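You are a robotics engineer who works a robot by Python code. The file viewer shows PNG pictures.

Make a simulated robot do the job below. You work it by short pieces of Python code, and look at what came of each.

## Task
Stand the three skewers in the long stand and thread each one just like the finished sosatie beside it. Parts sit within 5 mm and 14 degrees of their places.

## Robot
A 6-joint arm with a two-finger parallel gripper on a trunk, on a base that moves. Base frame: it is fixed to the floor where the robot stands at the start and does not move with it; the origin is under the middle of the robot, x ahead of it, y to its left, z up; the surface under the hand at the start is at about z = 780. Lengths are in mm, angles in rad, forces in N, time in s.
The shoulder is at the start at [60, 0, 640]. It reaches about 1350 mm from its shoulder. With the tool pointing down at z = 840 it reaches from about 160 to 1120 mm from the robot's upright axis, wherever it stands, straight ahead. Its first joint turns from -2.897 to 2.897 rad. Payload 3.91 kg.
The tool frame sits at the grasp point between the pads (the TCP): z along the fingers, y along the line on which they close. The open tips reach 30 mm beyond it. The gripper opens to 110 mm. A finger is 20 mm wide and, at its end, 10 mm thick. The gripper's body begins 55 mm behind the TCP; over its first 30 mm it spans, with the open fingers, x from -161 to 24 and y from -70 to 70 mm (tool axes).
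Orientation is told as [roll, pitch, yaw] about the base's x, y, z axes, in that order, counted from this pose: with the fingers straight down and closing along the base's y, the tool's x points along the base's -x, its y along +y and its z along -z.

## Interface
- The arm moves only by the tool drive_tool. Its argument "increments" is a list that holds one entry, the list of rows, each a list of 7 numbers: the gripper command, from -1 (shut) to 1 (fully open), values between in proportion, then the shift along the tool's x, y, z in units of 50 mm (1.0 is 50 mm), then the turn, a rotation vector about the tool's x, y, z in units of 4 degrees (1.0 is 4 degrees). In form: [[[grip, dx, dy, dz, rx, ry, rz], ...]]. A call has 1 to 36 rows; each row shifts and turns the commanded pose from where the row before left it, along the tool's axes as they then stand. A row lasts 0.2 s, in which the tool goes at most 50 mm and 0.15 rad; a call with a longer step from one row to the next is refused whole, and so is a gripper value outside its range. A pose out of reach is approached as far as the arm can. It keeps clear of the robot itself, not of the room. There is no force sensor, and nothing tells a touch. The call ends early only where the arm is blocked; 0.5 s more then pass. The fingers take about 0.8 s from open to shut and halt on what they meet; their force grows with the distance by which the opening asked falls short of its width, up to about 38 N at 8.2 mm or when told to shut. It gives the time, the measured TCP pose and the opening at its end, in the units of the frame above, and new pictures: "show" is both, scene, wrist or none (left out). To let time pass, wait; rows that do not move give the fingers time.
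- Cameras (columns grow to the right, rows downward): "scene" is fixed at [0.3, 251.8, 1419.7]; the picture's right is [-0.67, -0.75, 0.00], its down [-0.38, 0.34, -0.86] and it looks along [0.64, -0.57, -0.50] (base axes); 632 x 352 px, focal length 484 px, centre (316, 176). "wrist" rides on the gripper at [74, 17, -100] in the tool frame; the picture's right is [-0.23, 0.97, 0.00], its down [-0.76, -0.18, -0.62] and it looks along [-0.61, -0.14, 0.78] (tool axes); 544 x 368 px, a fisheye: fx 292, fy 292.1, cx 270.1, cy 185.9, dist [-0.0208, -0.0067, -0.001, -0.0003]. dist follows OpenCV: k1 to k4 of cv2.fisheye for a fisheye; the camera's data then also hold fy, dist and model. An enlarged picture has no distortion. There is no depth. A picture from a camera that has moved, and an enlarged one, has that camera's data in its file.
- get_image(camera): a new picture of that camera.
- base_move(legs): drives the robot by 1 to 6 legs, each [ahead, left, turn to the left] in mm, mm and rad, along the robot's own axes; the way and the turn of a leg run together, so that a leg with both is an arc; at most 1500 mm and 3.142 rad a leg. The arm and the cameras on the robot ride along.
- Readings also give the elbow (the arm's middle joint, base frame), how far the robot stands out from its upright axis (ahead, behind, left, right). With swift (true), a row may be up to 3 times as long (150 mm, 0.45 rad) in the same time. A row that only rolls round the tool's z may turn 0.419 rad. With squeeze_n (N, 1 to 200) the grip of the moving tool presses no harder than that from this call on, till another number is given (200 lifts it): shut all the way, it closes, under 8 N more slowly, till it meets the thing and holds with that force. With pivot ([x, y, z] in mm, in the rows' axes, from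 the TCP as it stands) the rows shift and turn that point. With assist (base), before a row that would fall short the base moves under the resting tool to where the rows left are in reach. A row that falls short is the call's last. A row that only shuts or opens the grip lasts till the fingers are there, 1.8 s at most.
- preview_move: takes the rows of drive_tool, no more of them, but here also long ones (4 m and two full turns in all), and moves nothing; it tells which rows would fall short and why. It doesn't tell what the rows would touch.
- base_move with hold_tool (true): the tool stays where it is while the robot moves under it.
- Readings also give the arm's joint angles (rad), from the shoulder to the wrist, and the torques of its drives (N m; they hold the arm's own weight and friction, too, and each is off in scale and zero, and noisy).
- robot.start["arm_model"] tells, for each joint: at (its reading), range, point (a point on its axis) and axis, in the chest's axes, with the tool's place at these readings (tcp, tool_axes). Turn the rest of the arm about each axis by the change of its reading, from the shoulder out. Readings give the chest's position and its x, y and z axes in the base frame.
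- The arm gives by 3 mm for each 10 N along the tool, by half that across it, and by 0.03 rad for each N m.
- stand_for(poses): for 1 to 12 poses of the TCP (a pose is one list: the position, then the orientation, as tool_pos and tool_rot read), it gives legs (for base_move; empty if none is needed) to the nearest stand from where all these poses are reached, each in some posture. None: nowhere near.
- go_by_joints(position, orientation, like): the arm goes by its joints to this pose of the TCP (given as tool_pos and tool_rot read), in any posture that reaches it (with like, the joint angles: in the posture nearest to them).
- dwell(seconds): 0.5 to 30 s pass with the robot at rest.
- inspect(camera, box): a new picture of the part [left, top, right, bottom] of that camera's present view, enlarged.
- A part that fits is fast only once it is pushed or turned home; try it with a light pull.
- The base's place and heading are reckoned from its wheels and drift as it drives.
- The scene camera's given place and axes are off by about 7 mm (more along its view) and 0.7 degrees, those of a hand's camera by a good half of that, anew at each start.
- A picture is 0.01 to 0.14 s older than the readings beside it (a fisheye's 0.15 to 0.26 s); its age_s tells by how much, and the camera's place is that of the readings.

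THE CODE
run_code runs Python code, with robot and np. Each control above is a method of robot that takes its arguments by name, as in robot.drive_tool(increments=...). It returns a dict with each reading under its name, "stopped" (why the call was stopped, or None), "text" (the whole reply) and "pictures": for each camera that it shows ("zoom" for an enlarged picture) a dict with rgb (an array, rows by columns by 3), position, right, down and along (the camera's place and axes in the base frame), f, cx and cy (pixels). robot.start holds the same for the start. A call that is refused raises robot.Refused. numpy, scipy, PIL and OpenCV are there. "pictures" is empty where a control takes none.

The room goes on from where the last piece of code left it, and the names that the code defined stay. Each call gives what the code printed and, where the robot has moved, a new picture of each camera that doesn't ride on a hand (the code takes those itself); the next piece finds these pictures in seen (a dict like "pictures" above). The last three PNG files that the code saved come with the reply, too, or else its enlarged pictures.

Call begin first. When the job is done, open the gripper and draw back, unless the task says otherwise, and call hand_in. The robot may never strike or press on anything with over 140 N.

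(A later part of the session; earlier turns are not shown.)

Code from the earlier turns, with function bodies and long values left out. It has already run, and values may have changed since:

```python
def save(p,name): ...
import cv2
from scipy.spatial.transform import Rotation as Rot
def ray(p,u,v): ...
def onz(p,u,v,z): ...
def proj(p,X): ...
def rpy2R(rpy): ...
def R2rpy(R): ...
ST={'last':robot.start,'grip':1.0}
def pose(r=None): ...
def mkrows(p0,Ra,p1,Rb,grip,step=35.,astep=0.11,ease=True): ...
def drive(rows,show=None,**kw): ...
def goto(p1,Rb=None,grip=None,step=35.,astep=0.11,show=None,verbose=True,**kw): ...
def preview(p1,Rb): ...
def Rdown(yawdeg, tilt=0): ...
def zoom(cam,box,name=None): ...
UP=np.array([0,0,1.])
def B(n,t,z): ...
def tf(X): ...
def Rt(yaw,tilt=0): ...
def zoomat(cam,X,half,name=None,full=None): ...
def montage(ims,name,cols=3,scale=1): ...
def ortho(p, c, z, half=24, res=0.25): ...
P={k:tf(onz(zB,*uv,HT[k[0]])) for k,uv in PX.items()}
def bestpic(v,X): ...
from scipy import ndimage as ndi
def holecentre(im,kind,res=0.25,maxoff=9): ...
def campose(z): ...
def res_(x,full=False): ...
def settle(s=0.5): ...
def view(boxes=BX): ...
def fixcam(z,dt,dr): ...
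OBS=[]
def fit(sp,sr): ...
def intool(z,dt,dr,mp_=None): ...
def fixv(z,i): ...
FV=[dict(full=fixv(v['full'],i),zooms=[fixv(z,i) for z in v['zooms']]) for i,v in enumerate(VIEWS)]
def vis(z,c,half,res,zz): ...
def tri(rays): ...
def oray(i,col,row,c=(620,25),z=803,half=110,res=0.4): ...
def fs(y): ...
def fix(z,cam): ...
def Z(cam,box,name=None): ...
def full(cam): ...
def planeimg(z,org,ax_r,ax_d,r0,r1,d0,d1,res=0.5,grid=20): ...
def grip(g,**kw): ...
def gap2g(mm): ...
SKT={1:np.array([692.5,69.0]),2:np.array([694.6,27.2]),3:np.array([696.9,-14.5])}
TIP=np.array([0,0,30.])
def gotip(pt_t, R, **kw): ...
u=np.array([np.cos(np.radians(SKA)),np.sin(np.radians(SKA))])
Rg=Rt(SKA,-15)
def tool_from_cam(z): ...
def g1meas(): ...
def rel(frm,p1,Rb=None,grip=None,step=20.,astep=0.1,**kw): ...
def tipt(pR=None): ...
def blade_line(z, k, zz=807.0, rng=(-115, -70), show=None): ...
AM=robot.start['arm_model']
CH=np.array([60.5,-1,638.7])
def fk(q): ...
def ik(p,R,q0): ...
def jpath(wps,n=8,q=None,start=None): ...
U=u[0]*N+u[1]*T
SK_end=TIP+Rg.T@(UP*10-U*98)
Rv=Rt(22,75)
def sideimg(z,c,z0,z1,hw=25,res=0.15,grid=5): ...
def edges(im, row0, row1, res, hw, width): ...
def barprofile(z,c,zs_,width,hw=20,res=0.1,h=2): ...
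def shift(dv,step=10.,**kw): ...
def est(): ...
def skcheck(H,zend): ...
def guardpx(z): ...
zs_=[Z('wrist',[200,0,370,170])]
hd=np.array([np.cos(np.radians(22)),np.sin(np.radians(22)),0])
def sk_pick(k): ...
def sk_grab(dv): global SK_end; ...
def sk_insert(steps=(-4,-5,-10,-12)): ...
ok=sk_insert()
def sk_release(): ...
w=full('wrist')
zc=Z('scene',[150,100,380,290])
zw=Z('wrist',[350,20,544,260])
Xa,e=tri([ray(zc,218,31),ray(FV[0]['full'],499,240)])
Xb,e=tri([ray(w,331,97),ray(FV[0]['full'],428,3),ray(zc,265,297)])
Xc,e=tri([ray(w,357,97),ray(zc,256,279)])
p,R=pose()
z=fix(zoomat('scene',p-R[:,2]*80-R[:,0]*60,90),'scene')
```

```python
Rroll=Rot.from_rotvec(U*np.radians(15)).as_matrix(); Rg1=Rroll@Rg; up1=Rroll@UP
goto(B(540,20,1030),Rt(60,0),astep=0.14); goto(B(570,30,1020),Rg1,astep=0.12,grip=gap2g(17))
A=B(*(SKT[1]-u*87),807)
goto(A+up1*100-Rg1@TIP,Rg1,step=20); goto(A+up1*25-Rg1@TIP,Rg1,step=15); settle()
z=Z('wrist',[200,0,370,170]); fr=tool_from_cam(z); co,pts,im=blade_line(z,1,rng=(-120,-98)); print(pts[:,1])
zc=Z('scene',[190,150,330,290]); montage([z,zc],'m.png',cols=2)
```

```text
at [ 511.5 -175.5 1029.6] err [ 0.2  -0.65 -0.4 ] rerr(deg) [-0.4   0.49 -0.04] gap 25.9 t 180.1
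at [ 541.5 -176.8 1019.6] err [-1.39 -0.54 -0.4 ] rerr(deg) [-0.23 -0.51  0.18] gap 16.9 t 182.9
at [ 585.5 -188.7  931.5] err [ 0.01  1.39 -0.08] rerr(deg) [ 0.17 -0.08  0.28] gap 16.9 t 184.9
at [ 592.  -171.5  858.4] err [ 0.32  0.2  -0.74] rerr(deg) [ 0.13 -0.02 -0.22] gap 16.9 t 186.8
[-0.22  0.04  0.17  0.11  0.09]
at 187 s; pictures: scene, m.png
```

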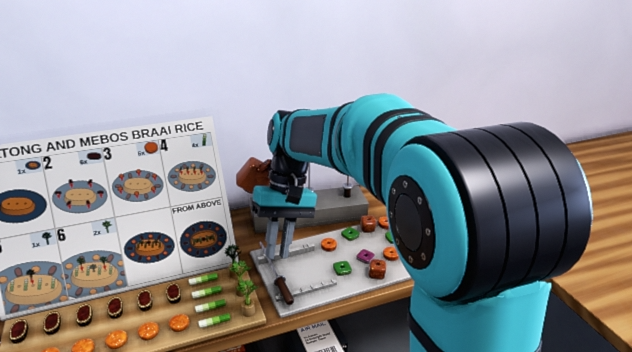

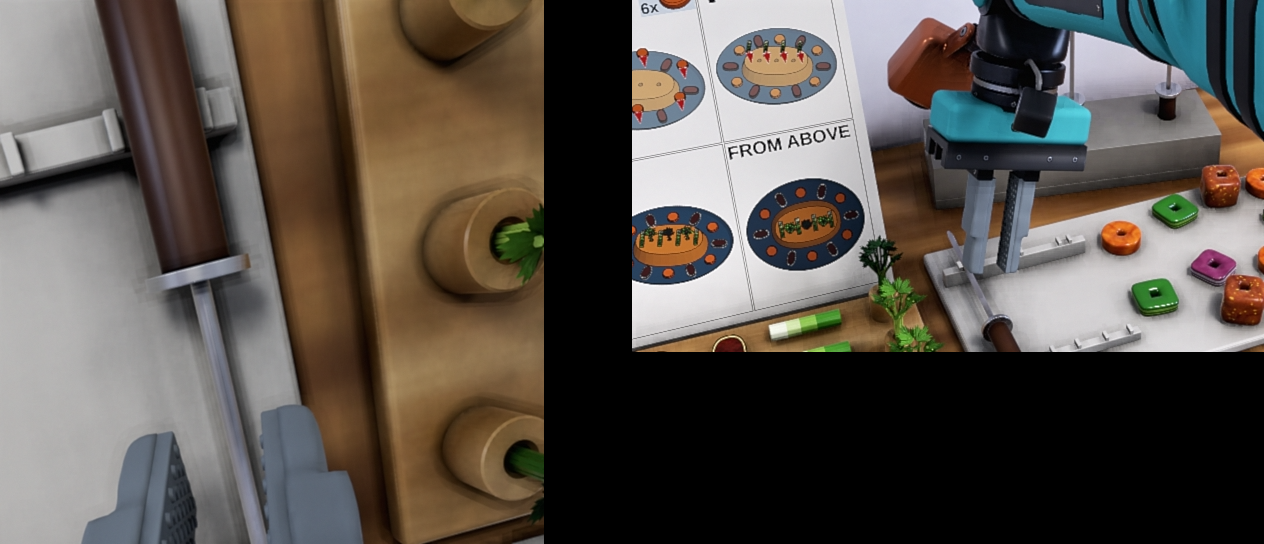

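```python
V=np.cross(UP,U)
rel(fr,A+V*pts[:,1].mean()-up1*7.5-Rg1@TIP,Rg1,step=8); settle()
z=Z('wrist',[200,0,370,170]); fr=tool_from_cam(z); co,pts,im=blade_line(z,1,rng=(-120,-98)); print(pts[:,1])
dl=A+V*pts[:,1].mean()-up1*8-(fr[0]+fr[1]@TIP); print('delta',tf(dl),tipt(),tipt(fr))
lat=np.cross(up1,U); 
if abs(dl@lat)>0.4: shift(tf(lat*(dl@lat))); settle()
e=est(); depth=(A-(e[0]+e[1]@TIP))@up1; print('depth',depth)
grip(gap2g(9)); grip(-1); r=settle(); print(r['finger_gap'])
z0=Z('wrist',[200,0,370,170])
shift((0,0,12),step=6); shift(tf(up1*70),step=20); r=settle(); print(r['finger_gap'])
z=Z('wrist',[200,0,370,170]); montage([zs_[0],z0,z],'m2.png',cols=3)
SK_end=TIP+Rg.T@(UP*depth-U*98)
goto(B(590,30,1010),Rg1); goto(B(590,10,1020),Rt(22,10)); goto(B(670,-10,1020),Rv,astep=0.09)
H=P['H1']; goto(B(*H[:2],900)-Rv@SK_end,Rv,step=20); goto(B(*H[:2],847)-Rv@SK_end,Rv,step=20); settle(); skcheck(H,847)
```

```text
[1.18 1.35 1.57 1.54 1.53]
delta [-0.91  0.48  0.91] [605.9   67.59 797.9 ] [606.34  68.41 798.37]
depth 9.228444648356817
2.9
2.9
at [ 563.  -184.5 1010.2] err [ 1.44 -1.07  0.2 ] rerr(deg) [ 0.19 -0.03 -0.01] gap 2.9 t 198.0
at [ 553.9 -200.  1018.5] err [-0.5  2.1 -1.5] rerr(deg) [-0.23  0.08 -0.29] gap 2.9 t 200.2
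at [ 621.5 -251.  1020.2] err [-0.42 -1.56  0.2 ] rerr(deg) [ 0.13 -0.06  0.3 ] gap 2.9 t 203.8
at [ 726.8 -265.5 1006.5] err [-0.79 -0.52  0.74] rerr(deg) [-0.17 -0.23 -0.35] gap 2.9 t 205.9
at [ 728.1 -265.5  954.3] err [ 0.51 -0.52  1.54] rerr(deg) [0.24 0.23 0.17] gap 2.9 t 207.6
kin end - hole [  0.3    0.17 847.59]
scene handle [-1.27 -1.23 -1.17 -1.09] [-0.24 -0.97  0.  ]
wrist handle [-0.24 -0.17 -0.11] [ 0.26 -0.96  0.  ]
at 208 s; pictures: scene, m2.png, m.png
```

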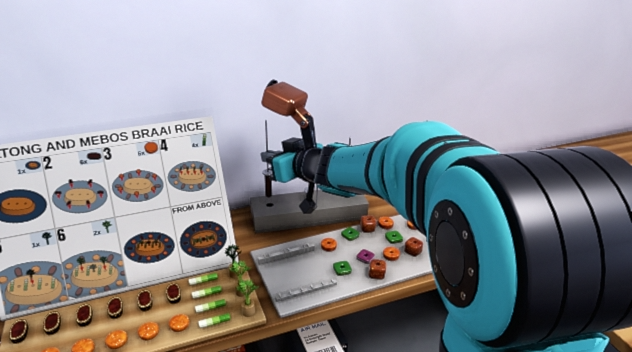

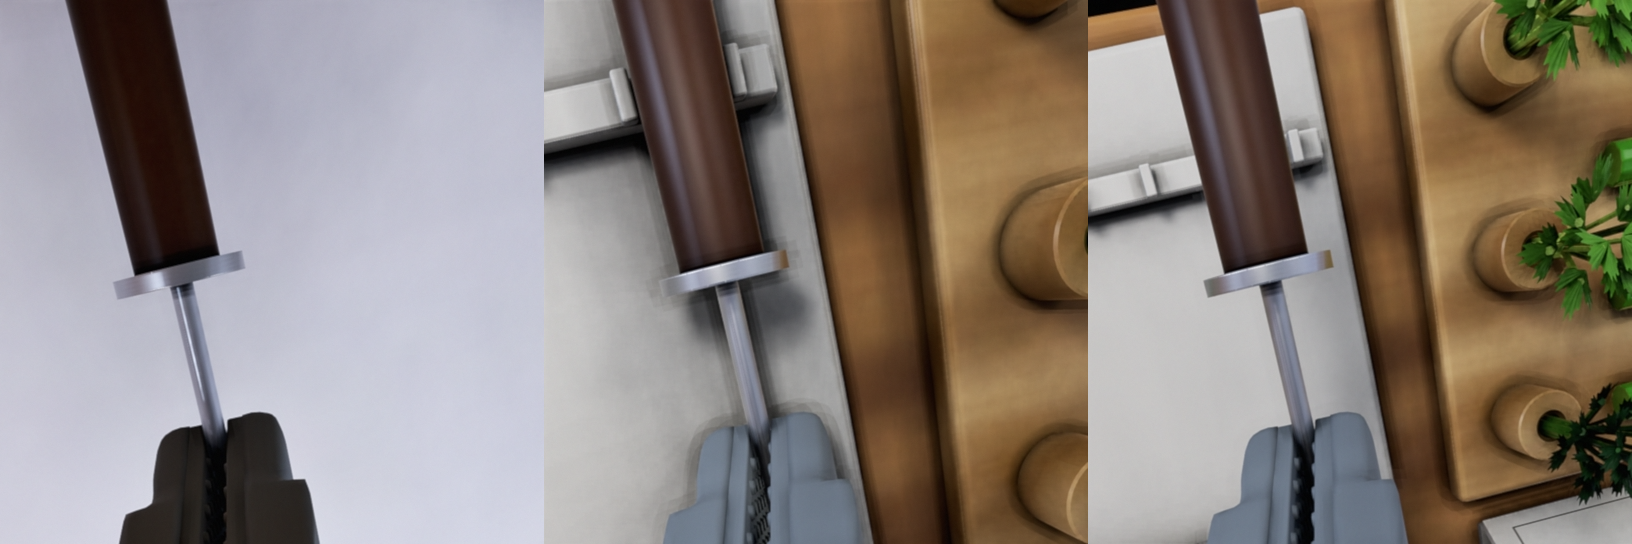

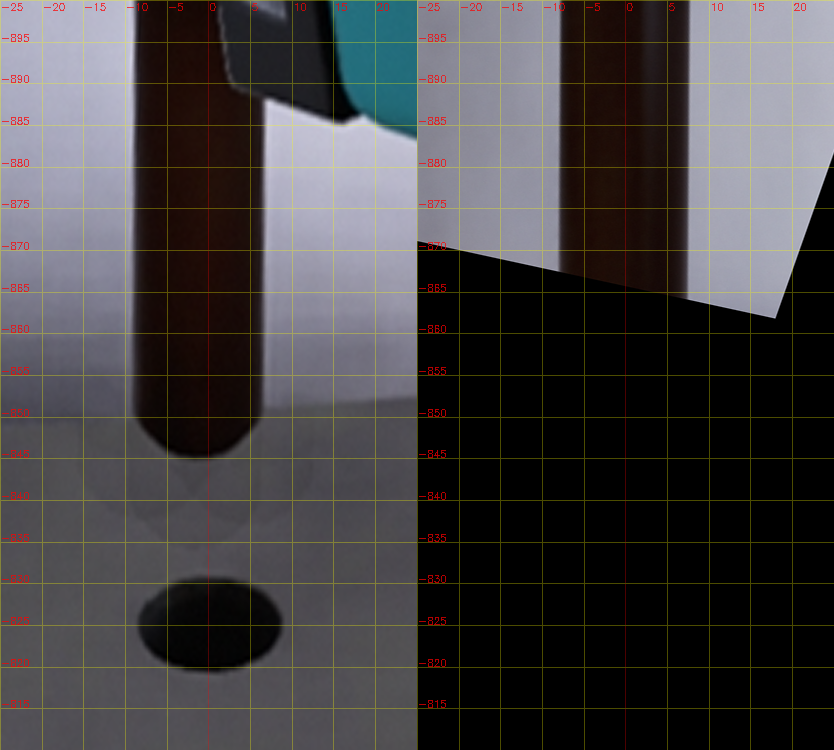

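```python
shift((-0.7,-1.3,-18.5)); settle(); skcheck(H,829)
```

```text
kin end - hole [ -1.2   -0.52 828.21]
scene handle [-0.42 -0.38 -0.29 -2.44] [-0.24 -0.97  0.  ]
wrist handle [-0.01  0.06  0.14] [ 0.27 -0.96  0.  ]
at 210 s; pictures: scene, m.png
```

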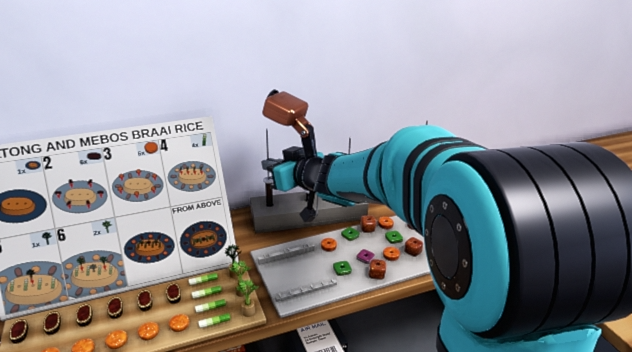

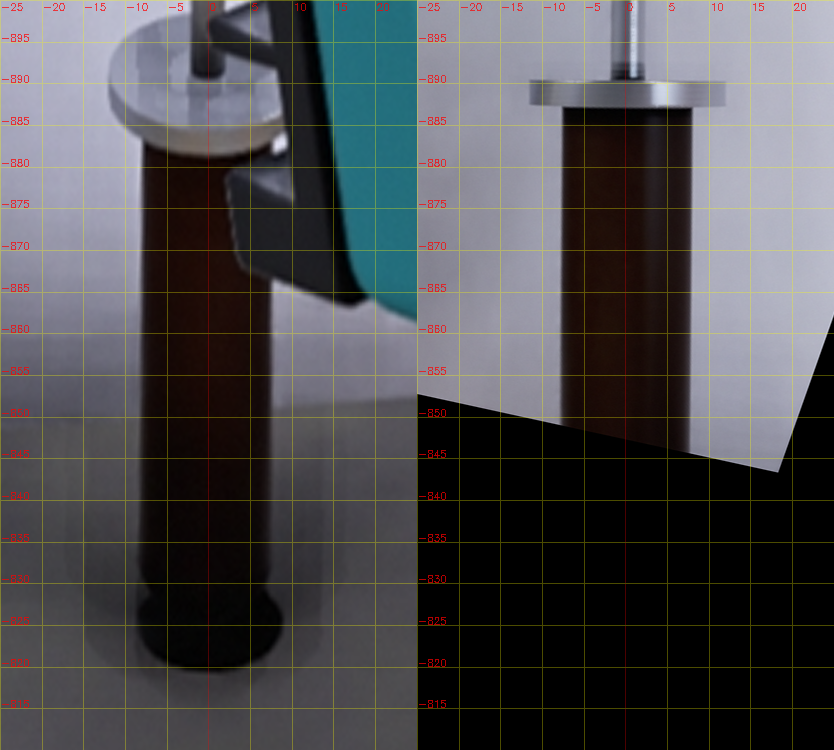

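```python
shift((0.2,-0.6,0)); ok=sk_insert(); print(ok); z=Z('wrist',[200,0,370,170],'z1.png')
if ok:
    sk_release(); goto(B(600,-60,1020),Rt(22,40),astep=0.09); goto(B(560,-150,1040),Rt(10,15),astep=0.09); settle()
    zc=Z('scene',[240,100,440,240],'z2.png')
```

```text
[790.99  19.62 824.51] [ 0.38 -0.19  0.13 -0.2   0.07 -0.02 -0.11]
[791.12  19.11 820.7 ] [ 1.02  0.6   0.06 -0.56  0.09 -0.22 -0.24]
[790.36  19.63 809.81] [ 0.57  0.74  0.09 -0.38  0.04 -0.23 -0.11]
[791.05  20.28 798.22] [ 0.39  0.68  0.08 -0.6  -0.02 -0.19 -0.12]
[790.91  21.2  795.66] [ 0.39  0.62  0.09 -0.49  0.04 -0.12 -0.11]
[790.96  20.85 793.6 ] [ 0.32  0.43  0.07 -0.04  0.08 -0.18 -0.14]
[790.95  20.57 792.65] [ 0.29  0.55  0.07 -0.02  0.08 -0.18 -0.13]
[791.15  20.78 792.84] [ 0.46  3.7   0.07  3.21 -0.28 -0.77 -0.12]
True
at [ 538.3 -271.  1020.3] err [-0.35  0.04  0.3 ] rerr(deg) [-0.08 -0.39 -0.21] gap 25.8 t 230.0
at [ 470.9 -341.4 1040.7] err [ 1.85 -0.68  0.7 ] rerr(deg) [0.5  0.24 0.29] gap 25.8 t 232.2
at 233 s; pictures: scene, z1.png, z2.png
```

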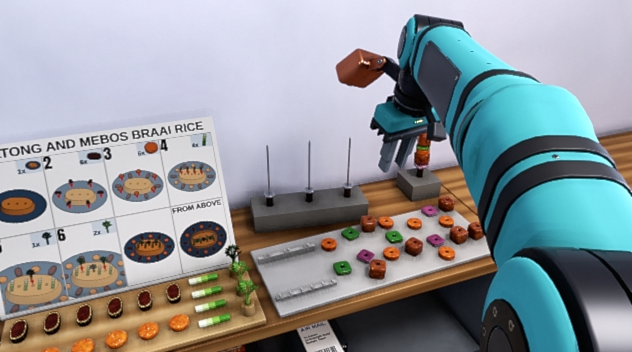

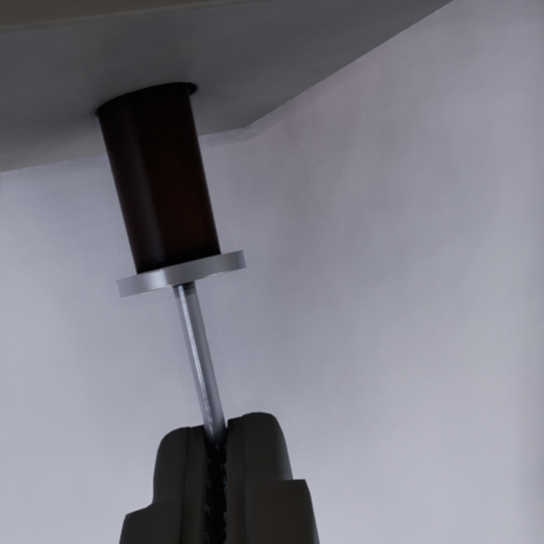

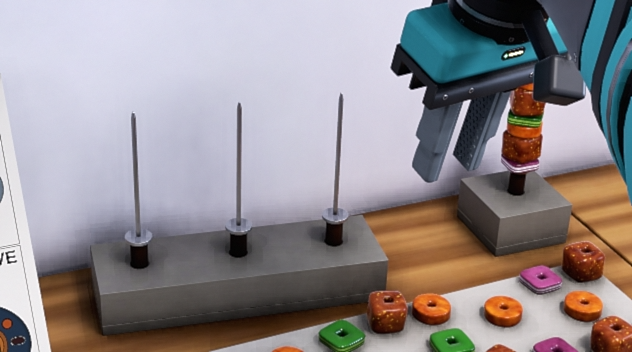

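```python
def yawof(im,res=0.25,c=(0,0)):
    f=cv2.GaussianBlur(im.astype(np.float32),(0,0),1.5); s=f.max(2)-f.min(2)
    gy,gx=np.gradient(s); h=(s.shape[0]-1)/2; yy,xx=np.mgrid[:s.shape[0],:s.shape[1]]
    n_=-(yy-h)*res-c[0]; t_=-(xx-h)*res-c[1]; rr=np.hypot(n_,t_); gn,gt=-gy,-gx; mag=np.hypot(gn,gt)
    m=(rr>12.5)&(rr<20)&((gn*n_+gt*t_)<-0.6*mag*rr)
    a=np.arctan2(gt,gn); zc=(mag**2*np.exp(4j*a))[m].sum()
    return np.degrees(np.angle(zc))/4
YAW={}; ims=[]
for k in P:
    if k[0]=='H': continue
    best=None
    for i,v in enumerate(FV):
        z=bestpic(v,B(*P[k]))
        if z is None or not any(o[0]==k and o[1]==i for o in OBS): continue
        dd=B(*P[k])-z['position']; inc=np.degrees(np.arccos(-dd[2]/np.linalg.norm(dd)))
        if best is None or inc<best[0]: best=(inc,z)
    im=ortho(best[1],P[k],P[k][2]+1).copy(); YAW[k]=yawof(im) if k[0]!='A' else None
    if YAW[k] is not None:
        a=np.radians(YAW[k]); q=[(96-64*(sx*np.sin(a)+sy*np.cos(a)),96-64*(sx*np.cos(a)-sy*np.sin(a))) for sx,sy in((1,1),(1,-1),(-1,-1),(-1,1))]
        cv2.polylines(im,[np.int32(q)],True,(0,0,255),1)
    else: cv2.circle(im,(96,96),64,(0,0,255),1)
    cv2.putText(im,k,(2,14),0,0.5,(0,0,0),2); ims.append(im)
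print(YAW); montage(ims,'m.png',cols=6)
def boxpts(x0,x1,y0,y1,z0,z1,d=4.):
    g=[np.linspace(a,b,max(2,int(np.ceil(abs(b-a)/d))+1)) for a,b in((x0,x1),(y0,y1),(z0,z1))]
    X=np.stack(np.meshgrid(*g,indexing='ij'),-1); m=np.ones(X.shape[:3],bool); m[1:-1,1:-1,1:-1]=False; return X[m]
poly=np.array([(-130,-55),(-171,-80),(-167,-97),(-135,-141),(-85,-145),(-100,-100)],float)
ed=np.concatenate([np.linspace(poly[i],poly[(i+1)%6],10) for i in range(6)]+[np.linspace(poly.mean(0),q,6) for q in poly])
copper=np.array([(a,y,b) for a,b in ed for y in np.linspace(-28,54,15)])
sph=np.random.RandomState(0).randn(400,3); sph=sph/np.linalg.norm(sph,axis=1)[:,None]*62+[0,0,-205]
HAND=dict(body=np.concatenate([boxpts(-24,24,-56,56,-106,-55),boxpts(-46,-24,-22,22,-96,-59),boxpts(-34,34,-34,34,-145,-106,6),boxpts(-85,-34,-15,15,-145,-118,6)]),cam=boxpts(64,98,2,36,-132,-98),copper=copper,wrist=sph)
def fingers(gap):
    f=np.concatenate([boxpts(-10,10,gap/2,gap/2+10.5,0,30,2.5),boxpts(-11,11,gap/2,gap/2+16,-55,0)]); return np.concatenate([f,f*[1,-1,1]])
def dbox(X,c,yaw,hx,hy,top,rad=0):
    a=np.radians(yaw); dn,dt=X[:,0]-c[0],X[:,1]-c[1]; lx=np.abs(dn*np.cos(a)+dt*np.sin(a))-(hx-rad); ly=np.abs(-dn*np.sin(a)+dt*np.cos(a))-(hy-rad)
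    dh=np.hypot(np.maximum(lx,0),np.maximum(ly,0))+np.minimum(np.maximum(lx,ly),0)-rad; dz=X[:,2]-top
    return np.hypot(np.maximum(dh,0),np.maximum(dz,0))+np.minimum(np.maximum(dh,dz),0)
TRAY=788.7; TH=dict(M=28,A=12,G=10,O=10); LEFT=set(k for k in P if k[0]!='H'); STACK={h:854. for h in('H1','H2','H3')}
def envd(X,skip=()):
    D={'wall':868-X[:,0],'stand':dbox(X,P['H2'],-7.3,40,130,825.3),'sstand':dbox(X,(796.5,-364),0,44,44,825.3),'sample':dbox(X,(796.5,-364),0,22,22,980,22),
       'rack':dbox(X,(600,25),2.4,65,62,806),'sprigs':dbox(X,(580,210),0,75,98,875)}
    nrm=np.array([-251,0,154.])/294.5
    D['card']=np.maximum.reduce([120-X[:,1],(X-[660,0,791])@nrm,X[:,2]-1046])
    for h in STACK:
        if h in skip: continue
        D[h]=np.minimum(dbox(X,P[h],0,2.5,2.5,978,2.5),dbox(X,P[h],0,21,21,STACK[h],21))
    for k in LEFT:
        if k in skip: continue
        D[k]=dbox(X,P[k],YAW[k] or 0,16.3,16.3,TRAY+TH[k[0]]+1,16.3 if k[0]=='A' else 6)
    return D
def clearance(p,R,gap,skip=(),parts=None):
    out={}
    for n,pts in list(HAND.items())+[('fing',fingers(gap))]:
        X=tf(p+pts@R.T); D=envd(X,skip); k=min(D,key=lambda k:D[k].min()); out[n]=(round(float(D[k].min()),1),k)
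    return out
LEAN=-17
for hdg in (130,140,145,150,-150,-140):
    R=Rt(hdg,LEAN)
    for h in STACK:
        p=B(*P[h][:2],880)-R@TIP; print(hdg,h,clearance(p,R,44,skip=(h,)))
```

```text
{'M1': np.float32(-28.020992), 'M2': np.float32(27.49993), 'M3': np.float32(12.892313), 'M4': np.float32(14.469682), 'M5': np.float32(-16.391426), 'A1': None, 'A2': None, 'A3': None, 'A4': None, 'A5': None, 'A6': None, 'G1': np.float32(-3.6287913), 'G2': np.float32(-2.6466475), 'G3': np.float32(19.672167), 'O1': np.float32(33.57106), 'O2': np.float32(9.073155), 'M6': np.float32(2.8389401), 'O3': np.float32(6.901046)}
130 H1 {'body': (15.2, 'card'), 'cam': (40.8, 'wall'), 'copper': (19.7, 'card'), 'wrist': (29.7, 'card'), 'fing': (44.4, 'wall')}
130 H2 {'body': (9.3, 'H1'), 'cam': (52.2, 'wall'), 'copper': (43.5, 'card'), 'wrist': (69.2, 'wall'), 'fing': (35.6, 'H1')}
130 H3 {'body': (9.3, 'H2'), 'cam': (63.7, 'wall'), 'copper': (79.5, 'H2'), 'wrist': (80.3, 'H2'), 'fing': (35.6, 'H2')}
140 H1 {'body': (16.0, 'card'), 'cam': (33.6, 'wall'), 'copper': (38.3, 'card'), 'wrist': (37.8, 'card'), 'fing': (47.2, 'H2')}
140 H2 {'body': (17.2, 'H1'), 'cam': (45.0, 'wall'), 'copper': (61.2, 'card'), 'wrist': (77.8, 'wall'), 'fing': (37.5, 'H1')}
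140 H3 {'body': (17.3, 'H2'), 'cam': (56.5, 'wall'), 'copper': (94.9, 'H2'), 'wrist': (86.6, 'H2'), 'fing': (37.6, 'H2')}
145 H1 {'body': (17.4, 'card'), 'cam': (30.5, 'wall'), 'copper': (46.7, 'card'), 'wrist': (40.7, 'card'), 'fing': (46.3, 'H2')}
145 H2 {'body': (21.2, 'H1'), 'cam': (41.9, 'wall'), 'copper': (71.2, 'card'), 'wrist': (81.6, 'wall'), 'fing': (39.7, 'H1')}
145 H3 {'body': (21.3, 'H2'), 'cam': (53.4, 'wall'), 'copper': (102.8, 'H2'), 'wrist': (90.3, 'H2'), 'fing': (39.8, 'H2')}
150 H1 {'body': (20.0, 'card'), 'cam': (27.7, 'wall'), 'copper': (50.7, 'sprigs'), 'wrist': (44.3, 'card'), 'fing': (45.8, 'H2')}
150 H2 {'body': (24.5, 'H1'), 'cam': (39.1, 'wall'), 'copper': (82.0, 'card'), 'wrist': (85.4, 'wall'), 'fing': (42.3, 'H1')}
150 H3 {'body': (24.6, 'H2'), 'cam': (50.6, 'wall'), 'copper': (110.6, 'H2'), 'wrist': (93.4, 'H2'), 'fing': (42.3, 'H2')}
-150 H1 {'body': (13.1, 'H2'), 'cam': (8.7, 'wall'), 'copper': (78.5, 'H2'), 'wrist': (73.2, 'wall'), 'fing': (36.2, 'H2')}
-150 H2 {'body': (13.1, 'H3'), 'cam': (20.1, 'wall'), 'copper': (78.4, 'H3'), 'wrist': (83.4, 'H3'), 'fing': (36.2, 'H3')}
-150 H3 {'body': (56.1, 'H2'), 'cam': (31.6, 'wall'), 'copper': (111.3, 'M2'), 'wrist': (96.1, 'wall'), 'fing': (48.3, 'H2')}
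-140 H1 {'body': (9.3, 'H2'), 'cam': (9.2, 'wall'), 'copper': (65.3, 'H2'), 'wrist': (66.7, 'wall'), 'fing': (36.0, 'H2')}
-140 H2 {'body': (9.4, 'H3'), 'cam': (20.6, 'wall'), 'copper': (65.2, 'H3'), 'wrist': (78.1, 'wall'), 'fing': (36.0, 'H3')}
-140 H3 {'body': (63.8, 'wall'), 'cam': (32.1, 'wall'), 'copper': (101.1, 'sample'), 'wrist': (89.6, 'wall'), 'fing': (51.4, 'H2')}
at 233 s; pictures: m.png
```

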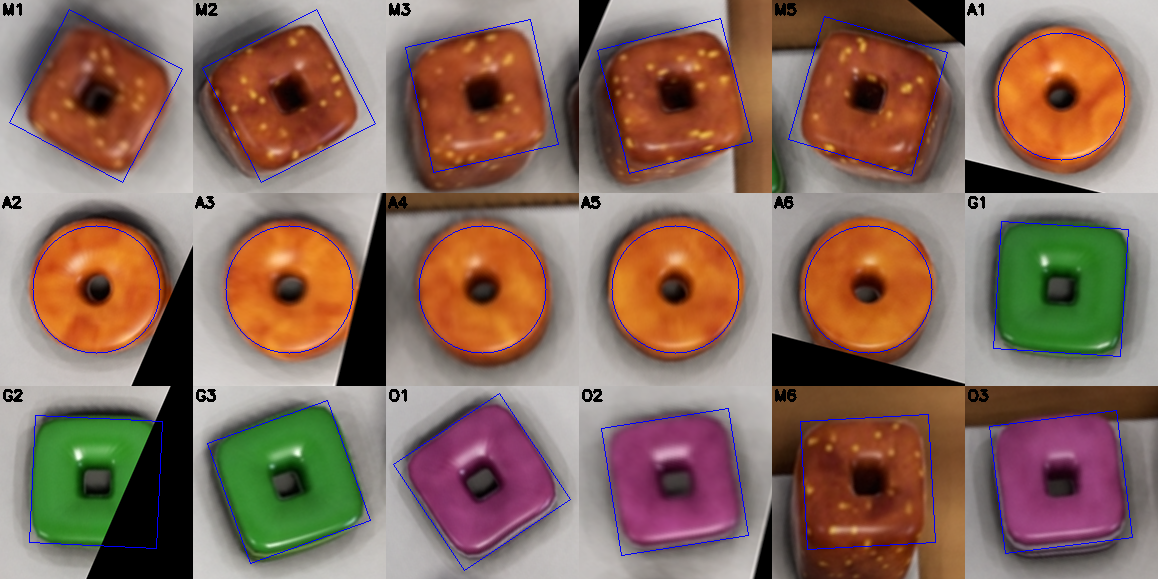

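```python
WID=dict(M=30,A=34,G=32,O=31)
def tipz(k,lean):
    base=P[k][2]-dict(M=28.3,A=12.2,G=10.2,O=10.2)[k[0]]   # tray level under the piece
    return base+(10 if k[0]=='M' else 1.6+10*np.sin(np.radians(-lean))),base
def cands(k,lean,gap=None):
    gap=gap or WID[k[0]]+11; out=[]
    hs=np.arange(-200,171,10) if k[0]=='A' else YAW[k]+90*np.arange(-3,3)
    for hdg in hs:
        R=Rt(hdg,lean); tp=B(*P[k][:2],tipz(k,lean)[0]); p=tp-R@TIP
        wv=tf(p-R[:,2]*205-CH); az=np.degrees(np.arctan2(wv[1],wv[0]))
        if abs(hdg-az)>163: continue
        c=clearance(p,R,gap,skip=(k,)); out.append((round(float(hdg),1),c))
    return out
for k in ['O1','O2','O3','M1','M2','M3','M4','M5','M6']:
    print(k,tipz(k,-22))
    for h,c in cands(k,-22): print('  ',h,c)
for h in STACK:
    R=Rt(145,-22); p=B(*P[h][:2],859.5)-R@TIP; print(h,clearance(p,R,42),np.degrees(ik(p,R,np.radians([30,10,0,100,0,70,-150]))))
```

```text
O1 (np.float64(793.9431795895481), np.float64(788.597113655389))
   -146.4 {'body': (44.5, 'M1'), 'cam': (124.0, 'H3'), 'copper': (48.2, 'A3'), 'wrist': (135.9, 'M1'), 'fing': (1.3, 'M1')}
   -56.4 {'body': (42.5, 'M5'), 'cam': (122.0, 'M1'), 'copper': (22.4, 'A5'), 'wrist': (75.9, 'H3'), 'fing': (5.8, 'M1')}
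   33.6 {'body': (47.7, 'M5'), 'cam': (119.4, 'M1'), 'copper': (0.6, 'stand'), 'wrist': (58.3, 'H2'), 'fing': (8.0, 'G1')}
   123.6 {'body': (46.4, 'M1'), 'cam': (120.9, 'M1'), 'copper': (18.9, 'rack'), 'wrist': (139.6, 'M1'), 'fing': (-2.4, 'M1')}
O2 (np.float64(793.992429692434), np.float64(788.6463637582749))
   -170.9 {'body': (50.5, 'M3'), 'cam': (119.6, 'M3'), 'copper': (94.7, 'A3'), 'wrist': (143.1, 'M3'), 'fing': (-1.9, 'M3')}
   -80.9 {'body': (41.6, 'M4'), 'cam': (123.7, 'M2'), 'copper': (36.6, 'M6'), 'wrist': (113.0, 'sample'), 'fing': (-3.7, 'A3')}
   9.1 {'body': (57.1, 'M2'), 'cam': (119.2, 'M2'), 'copper': (6.9, 'stand'), 'wrist': (71.8, 'sample'), 'fing': (-1.9, 'M3')}
   99.1 {'body': (41.6, 'M2'), 'cam': (120.3, 'M3'), 'copper': (6.4, 'M1'), 'wrist': (132.7, 'M2'), 'fing': (-3.7, 'A3')}
O3 (np.float64(794.5989266320968), np.float64(789.2528606979376))
   -173.1 {'body': (44.6, 'M3'), 'cam': (39.4, 'sample'), 'copper': (22.9, 'M4'), 'wrist': (116.1, 'sample'), 'fing': (-3.4, 'M6')}
   -83.1 {'body': (25.7, 'sample'), 'cam': (58.3, 'sample'), 'copper': (67.7, 'sstand'), 'wrist': (35.7, 'sample'), 'fing': (3.0, 'A6')}
   6.9 {'body': (-9.6, 'sample'), 'cam': (90.4, 'sample'), 'copper': (-24.5, 'wall'), 'wrist': (-13.1, 'sample'), 'fing': (-3.1, 'M6')}
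   96.9 {'body': (50.1, 'sample'), 'cam': (83.8, 'sample'), 'copper': (7.0, 'M5'), 'wrist': (67.6, 'H3'), 'fing': (3.0, 'A6')}
M1 (np.float64(798.5616513698347), np.float64(788.5616513698347))
   -118.0 {'body': (52.5, 'M2'), 'cam': (141.5, 'O1'), 'copper': (29.5, 'A3'), 'wrist': (146.0, 'M2'), 'fing': (4.3, 'O1')}
   -28.0 {'body': (52.7, 'M2'), 'cam': (142.2, 'G1'), 'copper': (8.2, 'H3'), 'wrist': (93.8, 'H3'), 'fing': (13.0, 'O1')}
   62.0 {'body': (58.3, 'rack'), 'cam': (147.0, 'O1'), 'copper': (22.7, 'rack'), 'wrist': (134.5, 'card'), 'fing': (1.8, 'O1')}
M2 (np.float64(798.6444676002038), np.float64(788.6444676002038))
   -152.5 {'body': (56.5, 'M3'), 'cam': (140.3, 'M3'), 'copper': (85.0, 'A3'), 'wrist': (155.9, 'M3'), 'fing': (3.9, 'A2')}
   -62.5 {'body': (48.4, 'M3'), 'cam': (137.6, 'M5'), 'copper': (13.7, 'M6'), 'wrist': (110.3, 'sample'), 'fing': (4.1, 'G2')}
   27.5 {'body': (50.2, 'M5'), 'cam': (135.4, 'M1'), 'copper': (-17.4, 'H3'), 'wrist': (60.8, 'H3'), 'fing': (1.6, 'A2')}
   117.5 {'body': (47.5, 'M1'), 'cam': (140.5, 'A3'), 'copper': (27.5, 'M1'), 'wrist': (137.0, 'M1'), 'fing': (5.4, 'G2')}
M3 (np.float64(798.8851315438118), np.float64(788.8851315438118))
   -167.1 {'body': (57.7, 'M4'), 'cam': (123.9, 'M4'), 'copper': (119.0, 'A3'), 'wrist': (149.2, 'M4'), 'fing': (-3.4, 'M4')}
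   -77.1 {'body': (48.9, 'M4'), 'cam': (129.8, 'M4'), 'copper': (78.8, 'M6'), 'wrist': (124.8, 'sample'), 'fing': (8.3, 'M4')}
   12.9 {'body': (54.6, 'M6'), 'cam': (127.4, 'M4'), 'copper': (6.7, 'sstand'), 'wrist': (61.3, 'sample'), 'fing': (-3.4, 'M4')}
   102.9 {'body': (48.4, 'M2'), 'cam': (124.9, 'M4'), 'copper': (18.2, 'M1'), 'wrist': (137.5, 'M2'), 'fing': (11.2, 'A6')}
M4 (np.float64(799.3979365704608), np.float64(789.3979365704608))
   -165.5 {'body': (66.0, 'M3'), 'cam': (127.8, 'M3'), 'copper': (146.2, 'A3'), 'wrist': (157.5, 'M3'), 'fing': (-3.4, 'M3')}
   -75.5 {'body': (64.0, 'M6'), 'cam': (125.4, 'M3'), 'copper': (120.2, 'M6'), 'wrist': (139.3, 'sample'), 'fing': (18.0, 'M3')}
   14.5 {'body': (49.1, 'M6'), 'cam': (124.5, 'M3'), 'copper': (-6.8, 'sample'), 'wrist': (54.0, 'sample'), 'fing': (-3.5, 'M3')}
   104.5 {'body': (49.5, 'M3'), 'cam': (130.4, 'M3'), 'copper': (11.8, 'M2'), 'wrist': (140.4, 'M3'), 'fing': (8.0, 'M3')}
M5 (np.float64(798.9731878244884), np.float64(788.9731878244884))
   -106.4 {'body': (47.3, 'H3'), 'cam': (45.3, 'H3'), 'copper': (16.3, 'M6'), 'wrist': (92.2, 'H3'), 'fing': (13.2, 'G3')}
   -16.4 {'body': (1.6, 'H3'), 'cam': (80.0, 'H3'), 'copper': (-20.0, 'wall'), 'wrist': (-1.0, 'H3'), 'fing': (-4.7, 'A4')}
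   73.6 {'body': (18.5, 'H3'), 'cam': (90.8, 'H3'), 'copper': (3.8, 'stand'), 'wrist': (24.6, 'H2'), 'fing': (9.2, 'stand')}
M6 (np.float64(799.2455764417016), np.float64(789.2455764417016))
   -177.2 {'body': (49.3, 'M4'), 'cam': (43.4, 'sample'), 'copper': (27.4, 'M4'), 'wrist': (116.3, 'sample'), 'fing': (-2.7, 'O3')}
   -87.2 {'body': (32.5, 'sample'), 'cam': (49.5, 'sample'), 'copper': (114.5, 'wall'), 'wrist': (66.5, 'sample'), 'fing': (15.3, 'A6')}
   2.8 {'body': (-21.3, 'sample'), 'cam': (84.2, 'sample'), 'copper': (-25.1, 'wall'), 'wrist': (-13.6, 'sample'), 'fing': (-1.8, 'O3')}
   92.8 {'body': (29.5, 'sample'), 'cam': (87.7, 'sample'), 'copper': (17.4, 'M5'), 'wrist': (55.9, 'sample'), 'fing': (12.7, 'A6')}
H1 {'body': (7.1, 'H1'), 'cam': (25.8, 'H1'), 'copper': (16.7, 'sprigs'), 'wrist': (38.1, 'card'), 'fing': (2.6, 'H1')} [  16.8     8.84    0.    100.94  -16.88   54.15 -132.8 ]
H2 {'body': (7.1, 'H2'), 'cam': (25.8, 'H2'), 'copper': (48.5, 'sprigs'), 'wrist': (69.8, 'H2'), 'fing': (2.6, 'H2')} [  24.54    7.73    0.    102.33  -14.29   51.91 -141.48]
H3 {'body': (7.1, 'H3'), 'cam': (25.8, 'H3'), 'copper': (84.6, 'rack'), 'wrist': (69.8, 'H3'), 'fing': (2.6, 'H3')} [  32.41    7.75    0.    102.32  -11.17   50.27 -150.75]
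at 233 s; pictures: none, as the robot has not moved
```

```python
CUR=dict(hd=10.,lean=15.)
def dense(wps,step=30.,astep=6.5):
    # wps: (tip in table frame, heading, lean); starts from the present pose
    e=est(); a=(tipt(e),CUR['hd'],CUR['lean']); poses=[]
    for b in wps:
        b=(np.array(b[0],float),float(b[1]),float(b[2]))
        n=int(max(1,np.ceil(np.linalg.norm(b[0]-a[0])/step),np.ceil(np.hypot(b[1]-a[1],b[2]-a[2])/astep)))
        w=np.ones(n) if n<2 else np.concatenate([[.35],[.7],np.ones(n-1),[.7],[.35]]); s=np.cumsum(w)/w.sum()
        for si in s:
            R=Rt(a[1]+(b[1]-a[1])*si,a[2]+(b[2]-a[2])*si); poses.append((B(*(a[0]+(b[0]-a[0])*si))-R@TIP,R))
        poses.append(poses[-1]); a=b
    return e,poses[:-1]
def path(wps,gap=None,skip=(),minc=8.,minf=1.5,step=30.,check_only=False):
    e,poses=dense(wps,step); g=ST['grip'] if gap is None else gap2g(gap); gp=ST['last']['finger_gap'] if gap is None else gap
    worst={}; q=np.array(ST['last']['joint angles']); rg=np.array(AM['range'])
    for p,R in poses:
        for n,c in clearance(p,R,gp,skip).items():
            if n not in worst or c[0]<worst[n][0]: worst[n]=c
        q=ik(p,R,q); assert (q>=rg[:,0]-1e-9).all() and (q<=rg[:,1]+1e-9).all() and abs(q[6])<2.96,('joint limit',np.degrees(q))
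    bad=[(n,c) for n,c in worst.items() if c[0]<(minf if n=='fing' else minc)]
    if check_only: return worst
    assert not bad,bad
    rows=[]; p0,Ra=e
    for p,R in poses:
        rows.append([float(g)]+list(map(float,Ra.T@(p-p0)/50))+list(map(float,np.degrees(Rot.from_matrix(Ra.T@R).as_rotvec())/4))); p0,Ra=p,R
    r=drive(rows); CUR['hd'],CUR['lean']=float(wps[-1][1]),float(wps[-1][2]); assert not r['stopped'],r['text']
    settle(); er=tipt()-np.array(wps[-1][0]); assert np.abs(er).max()<8,('off',er)
    return worst
def wz(X,half=45):
    w=full('wrist'); u_,v_=proj(w,X)[0]; u_=np.clip(u_,half,544-half); v_=np.clip(v_,half,368-half)
    return Z('wrist',[round(u_-half),round(v_-half),round(u_+half),round(v_+half)])
def see_piece(k,c=None,zz=None):
    c=P[k][:2] if c is None else c; zz=P[k][2] if zz is None else zz
    z=wz(B(*c,zz),55); im=ortho(z,c,zz,half=26,res=0.2); b=holecentre(im,k[0],res=0.2,maxoff=7)
    assert b is not None,'no hole found'
    yw=yawof(ortho(z,c+b[1],zz+1,half=24),0.25) if k[0]!='A' else None
    im=im.copy(); cv2.drawMarker(im,(int(round(130-b[1][1]/0.2)),int(round(130-b[1][0]/0.2))),(0,255,255),0,14,1)
    return z,c+b[1],yw,im,b[2]
def hvec(h): return np.array([np.cos(np.radians(h)),np.sin(np.radians(h))])
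SAFE=1005.
def hover(k,hdg,lean,gap):
    zt=tipz(k,lean)[0]; cur=tipt(); c=P[k][:2]
    wps=[]
    if abs(hdg-CUR['hd'])>60 or cur[0]>700:
        mid=[min(c[0],610),np.clip(c[1],-260,-110),SAFE]
        h1=CUR['hd'] if CUR['hd']<=125 else 125
        wps+=[(mid,h1,lean)]
        wps+=[(mid,hdg,lean)]
    wps+=[([*c,960 if c[0]<660 else SAFE],hdg,lean),([*c,zt+32],hdg,lean)]
    print(path(wps,gap=gap,skip=(k,)))
    z,c2,yw,im,a=see_piece(k); print(k,'seen off',c2-c,'yaw',yw,'was',YAW[k],'hole area',a)
    return z,c2,yw,im
k='O1'; hdg=-56.4; lean=-22
z,c2,yw,im=hover(k,hdg,lean,40); montage([z,im,full('wrist')],'m.png')
```

```text
{'body': (74.1, 'M5'), 'cam': (153.3, 'M1'), 'copper': (42.0, 'stand'), 'wrist': (87.1, 'H3'), 'fing': (13.5, 'M1')}
O1 seen off [-0.43  1.4 ] yaw 34.228745 was 33.57106 hole area 54.92000000000001
at 242 s; pictures: scene, m.png
```

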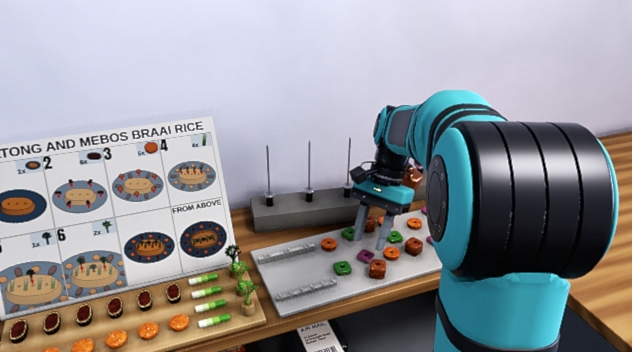

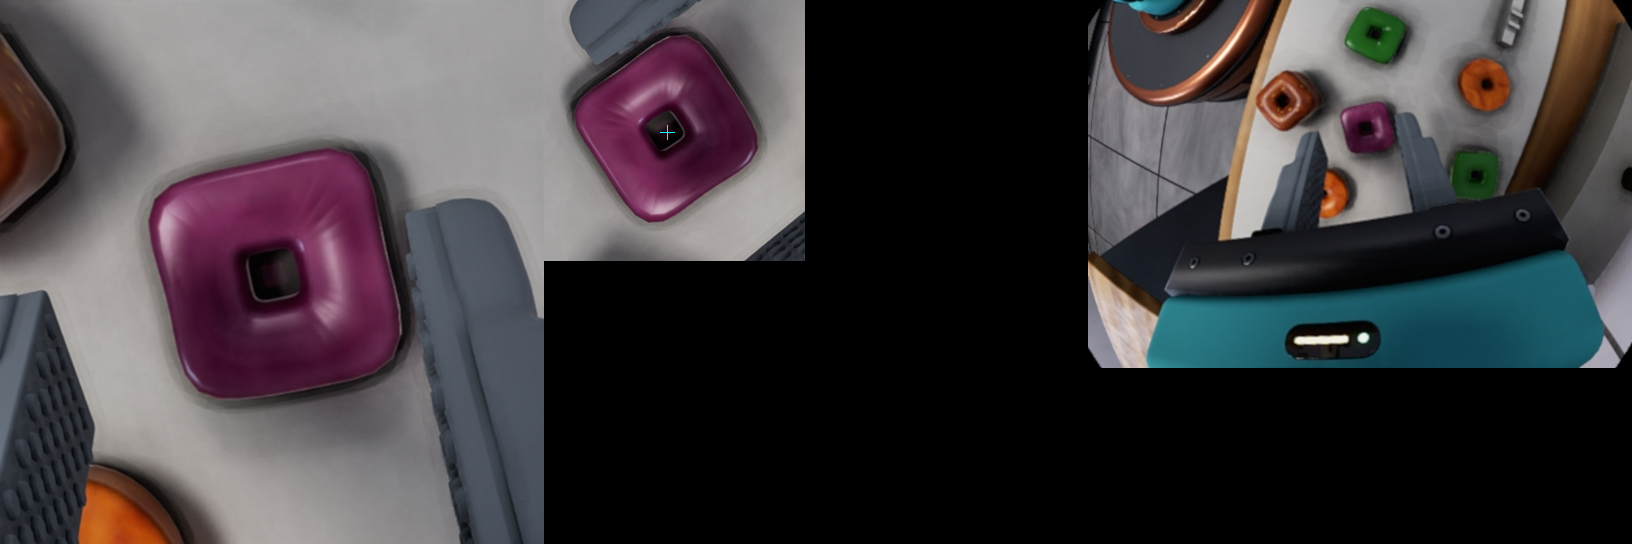

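```python
HELD={}
def descend(k,z,c2,yw,hdg,lean,xoff=0.):
    zt=tipz(k,lean)[0]
    if yw is not None:
        dy=(yw-hdg+45)%90-45
        if abs(dy)<6: hdg=hdg+dy*0.7
    R=Rt(hdg,lean); CUR['hd']=hdg
    t0=np.array(ST['last']['joint torques'])
    for zt_ in (P[k][2]+5,zt+1.2):
        fr=tool_from_cam(z); dz=zt_-(tipt(fr)[2]+tipt()[2])/2
        tgt=B(*(c2-hvec(hdg)*xoff),tipt(fr)[2]+dz)
        rel(fr,tgt-R@TIP,R,step=8); r=settle()
        z,c2,yw,im,a=see_piece(k); fr=tool_from_cam(z)
        off=c2-tipt(fr)[:2]; dT=np.array(r['joint torques'])-t0
        print(' tip z',tipt(fr)[2].round(1),tipt()[2].round(1),'want',round(zt_,1),'piece-tip along/lat',round(off@hvec(hdg),2),round(off@hvec(hdg+90),2),'dT',dT[[1,3,5]])
        assert dT[3]<3,'load'
    zc=(tipt(fr)[2]+tipt()[2]+zt_)/3
    lat=off@hvec(hdg+90); al=off@hvec(hdg)-xoff
    shift([*(hvec(hdg+90)*lat+hvec(hdg)*al),zt-zc],step=4); r=settle(); dT=np.array(r['joint torques'])-t0
    z,c2,yw,im,a=see_piece(k); fr=tool_from_cam(z); off=c2-tipt(fr)[:2]; zc=(tipt(fr)[2]+tipt()[2]+zt)/3
    print(' final tip z',zc.round(1),'want',round(zt,1),'along/lat',round(off@hvec(hdg),2),round(off@hvec(hdg+90),2),'dT',dT[[1,3,5]])
    assert dT[3]<3,'load'
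    HELD.update(k=k,h=P[k][2]-zc,hb=zc-tipz(k,lean)[1],lean=lean)
    return z,im
def inhand():
    k=HELD['k']; tp=tipt(); 
    z=Z('wrist',[225,85,335,195]); fr=tool_from_cam(z); tp=tipt(fr)
    im=ortho(z,tp[:2],tp[2]+HELD['h'],half=26,res=0.2); b=holecentre(im,k[0],res=0.2,maxoff=7)
    assert b is not None,'no hole in hand'
    im=im.copy(); cv2.drawMarker(im,(int(round(130-b[1][1]/0.2)),int(round(130-b[1][0]/0.2))),(0,255,255),0,14,1)
    hv=fr[1].T@B(*b[1],HELD['h'])+TIP
    print(' in hand: along/lat',round(b[1]@hvec(CUR['hd']),2),round(b[1]@hvec(CUR['hd']+90),2),'area',round(b[2],1),'gap',ST['last']['finger_gap'])
    return z,im,hv
def grab():
    k=HELD['k']; grip(-1,squeeze_n=15); r=settle(0.6); z0,im0,hv0=inhand()
    assert abs(r['finger_gap']-WID[k[0]])<4,('gap',r['finger_gap'])
    shift((0,0,12),step=6); shift((0,0,40),step=20); settle(); LEFT.discard(k)
    z1,im1,hv=inhand(); HELD['hole']=hv
    assert np.linalg.norm(hv-hv0)<1.5,'moved in hand'
    return z0,z1
za,ima=descend(k,z,c2,yw,hdg,lean); z0,z1=grab(); zc=fix(zoomat('scene',B(*tipt()),30),'scene'); montage([za,z0,z1,zc],'m.png',cols=4,scale=0.7); print(HELD)
```

```text
tip z 805.2 804.6 want 803.8 piece-tip along/lat 0.45 -1.28 dT [-0.18  0.18 -0.08]
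 tip z 793.8 794.8 want 795.1 piece-tip along/lat -0.03 0.31 dT [-0.59  0.19 -0.02]
 final tip z 794.2 want 793.9 along/lat -0.05 0.32 dT [-0.59  0.39 -0.04]
 in hand: along/lat -0.13 -0.31 area 54.6 gap 30.6
 in hand: along/lat -0.25 -0.42 area 58.3 gap 30.6
{'k': 'O1', 'h': np.float64(4.61676363347101), 'hb': np.float64(5.583236366529036), 'lean': -22, 'hole': array([ 1.98, -0.42, 25.82])}
at 252 s; pictures: scene, m.png
```

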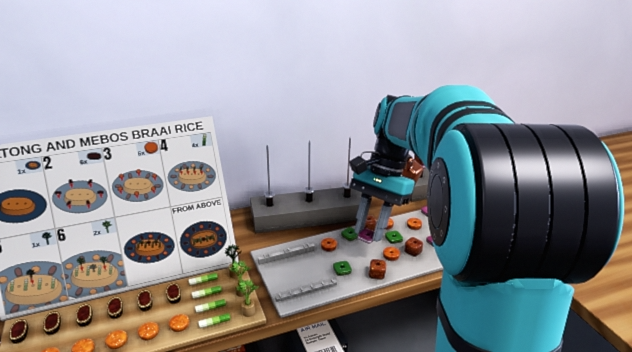

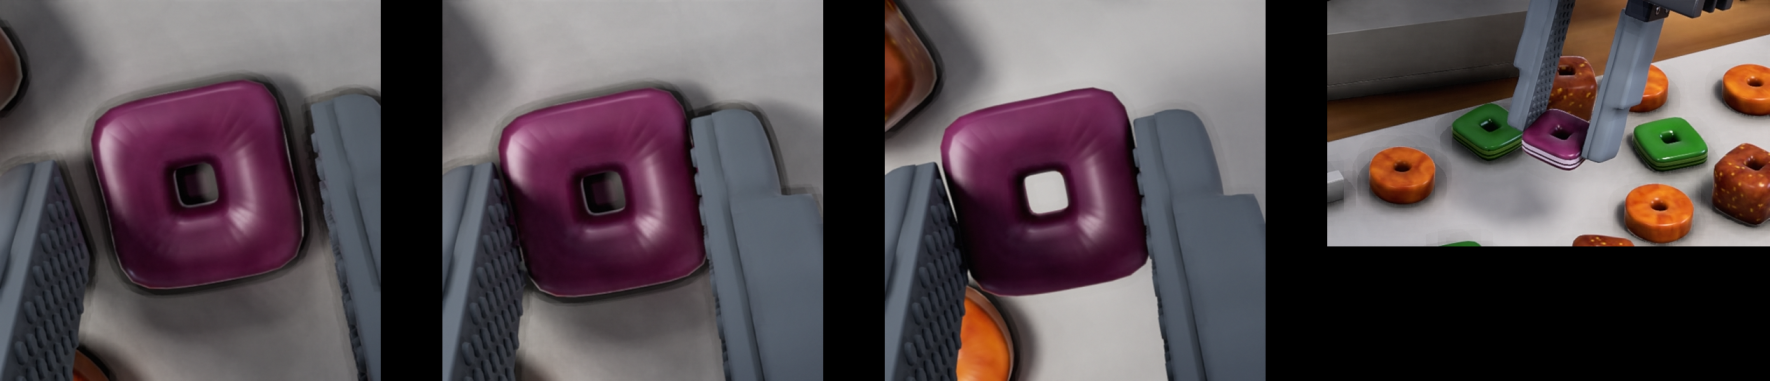

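```python
TIPZ=977.; THD=145.; TIPXY={h:P[h][:2].copy() for h in STACK}
def carry(h,off=45):
    cur=tipt(); lean=HELD['lean']; wps=[]
    wps.append(([cur[0],cur[1],SAFE if cur[0]>660 else 960],CUR['hd'],lean))
    if abs(CUR['hd']-THD)>60:
        mid=[min(cur[0],610),np.clip(cur[1],-260,-110),SAFE]
        wps+=[(mid,CUR['hd'],lean),(mid,120,lean)]
    c=TIPXY[h]+np.array([-off,0])
    wps+=[([c[0]-30,min(c[1],-20),SAFE],THD if h!='H3' else 140,lean),([*c,TIPZ+HELD['hb']+6],THD,lean)]
    print(path(wps))
h='H1'; carry(h)
z=wz(B(*P[h][:2],940),50); zi,im,hv=inhand(); print(hv-HELD['hole'])
zc=fix(zoomat('scene',B(*P[h][:2],950),45),'scene')
montage([z,ortho(z,P[h],TIPZ,half=27,res=0.1),zc],'m.png')
```

```text
{'body': (53.9, 'card'), 'cam': (86.5, 'wall'), 'copper': (59.7, 'H3'), 'wrist': (101.2, 'H3'), 'fing': (28.9, 'H1')}
 in hand: along/lat 1.41 -1.24 area 31.3 gap 30.6
[-1.54 -0.84 -0.63]
at 265 s; pictures: scene, m.png
```

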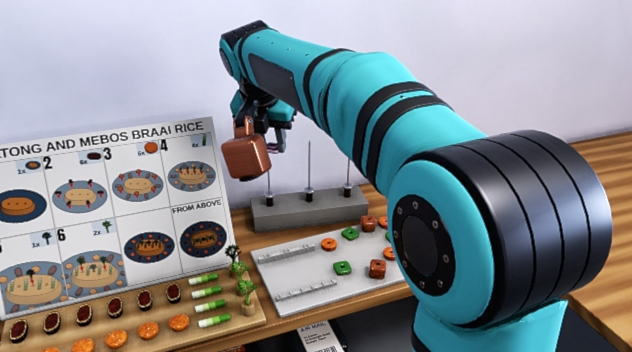

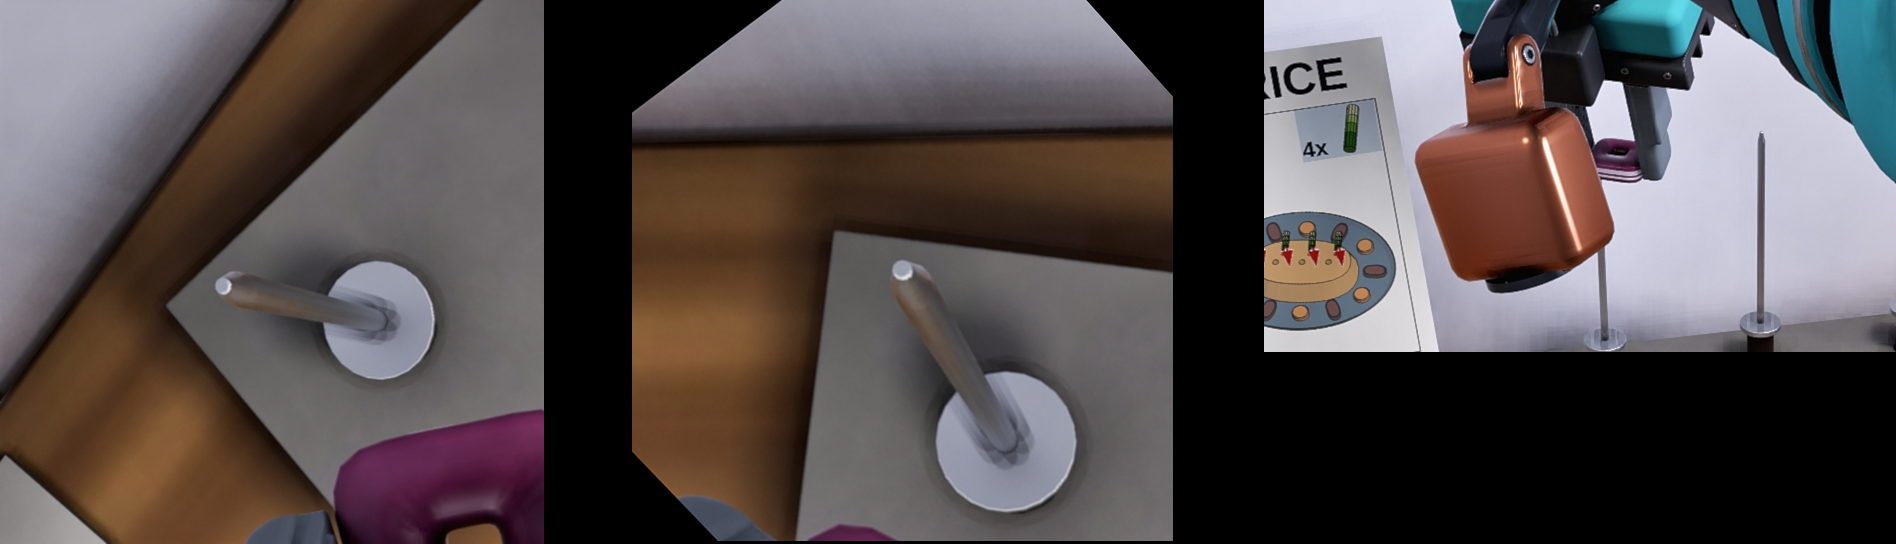

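```python
def findtip(z,c,rad=4.5,half=12,res=0.05):
    im=ortho(z,c,TIPZ,half=half,res=res); g=im.astype(np.float32); s=g[...,2]
    f=ndi.gaussian_filter(s,0.45/res)-ndi.gaussian_filter(s,1.3/res); hh=(s.shape[0]-1)/2; yy,xx=np.mgrid[:s.shape[0],:s.shape[1]]
    f[np.hypot(yy-hh,xx-hh)*res>rad]=-1e3; r_,c_=np.unravel_index(np.argmax(f),f.shape)
    im=im.copy(); cv2.circle(im,(int(c_),int(r_)),int(1.3/res),(0,255,0),1)
    return np.array(c[:2])+[-(r_-hh)*res,-(c_-hh)*res],float(f[r_,c_]),im
def holeworld(fr): return tf(fr[0]+fr[1]@HELD['hole'])
def over(h,clear=3.):
    z=wz(B(*TIPXY[h],TIPZ),45); fr=tool_from_cam(z); tp,sc_,im1=findtip(z,TIPXY[h]); print(' tip off',tp-P[h][:2],'score',round(sc_,1))
    assert sc_>12,'tip unclear'
    d=tp-holeworld(fr)[:2]; zc=(tipt(fr)[2]+tipt()[2])/2
    shift([*d,TIPZ+HELD['hb']+clear+1-zc],step=15); settle()
    return im1
def through(h):
    z=Z('wrist',[240,100,320,180]); fr=tool_from_cam(z); hw=holeworld(fr)
    tp,sc_,im=findtip(z,hw,rad=3.2); cv2.drawMarker(im,(240,240),(0,255,255),0,30,1)
    u_,v_=proj(z,B(*hw))[0]; zz=z['rgb'].copy(); cv2.drawMarker(zz,(int(u_),int(v_)),(0,255,255),0,14,1)
    print(' tip - hole',tp-hw[:2],'score',round(sc_,1),'| hole - map',hw[:2]-P[h][:2],'tip z',tipt(fr)[2].round(1),tipt()[2].round(1))
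    return tp-hw[:2],sc_,im,zz
im1=over(h); d,sc_,im2,zz=through(h); zc=fix(zoomat('scene',B(*P[h][:2],975),29),'scene'); montage([im1,im2,zz,zc],'m.png',cols=4,scale=0.7)
```

```text
tip off [-0.2 -0.1] score 61.8
 tip - hole [2.4 2.1] score 39.8 | hole - map [-0.66  0.43] tip z 987.5 987.1
at 268 s; pictures: scene, m.png
```

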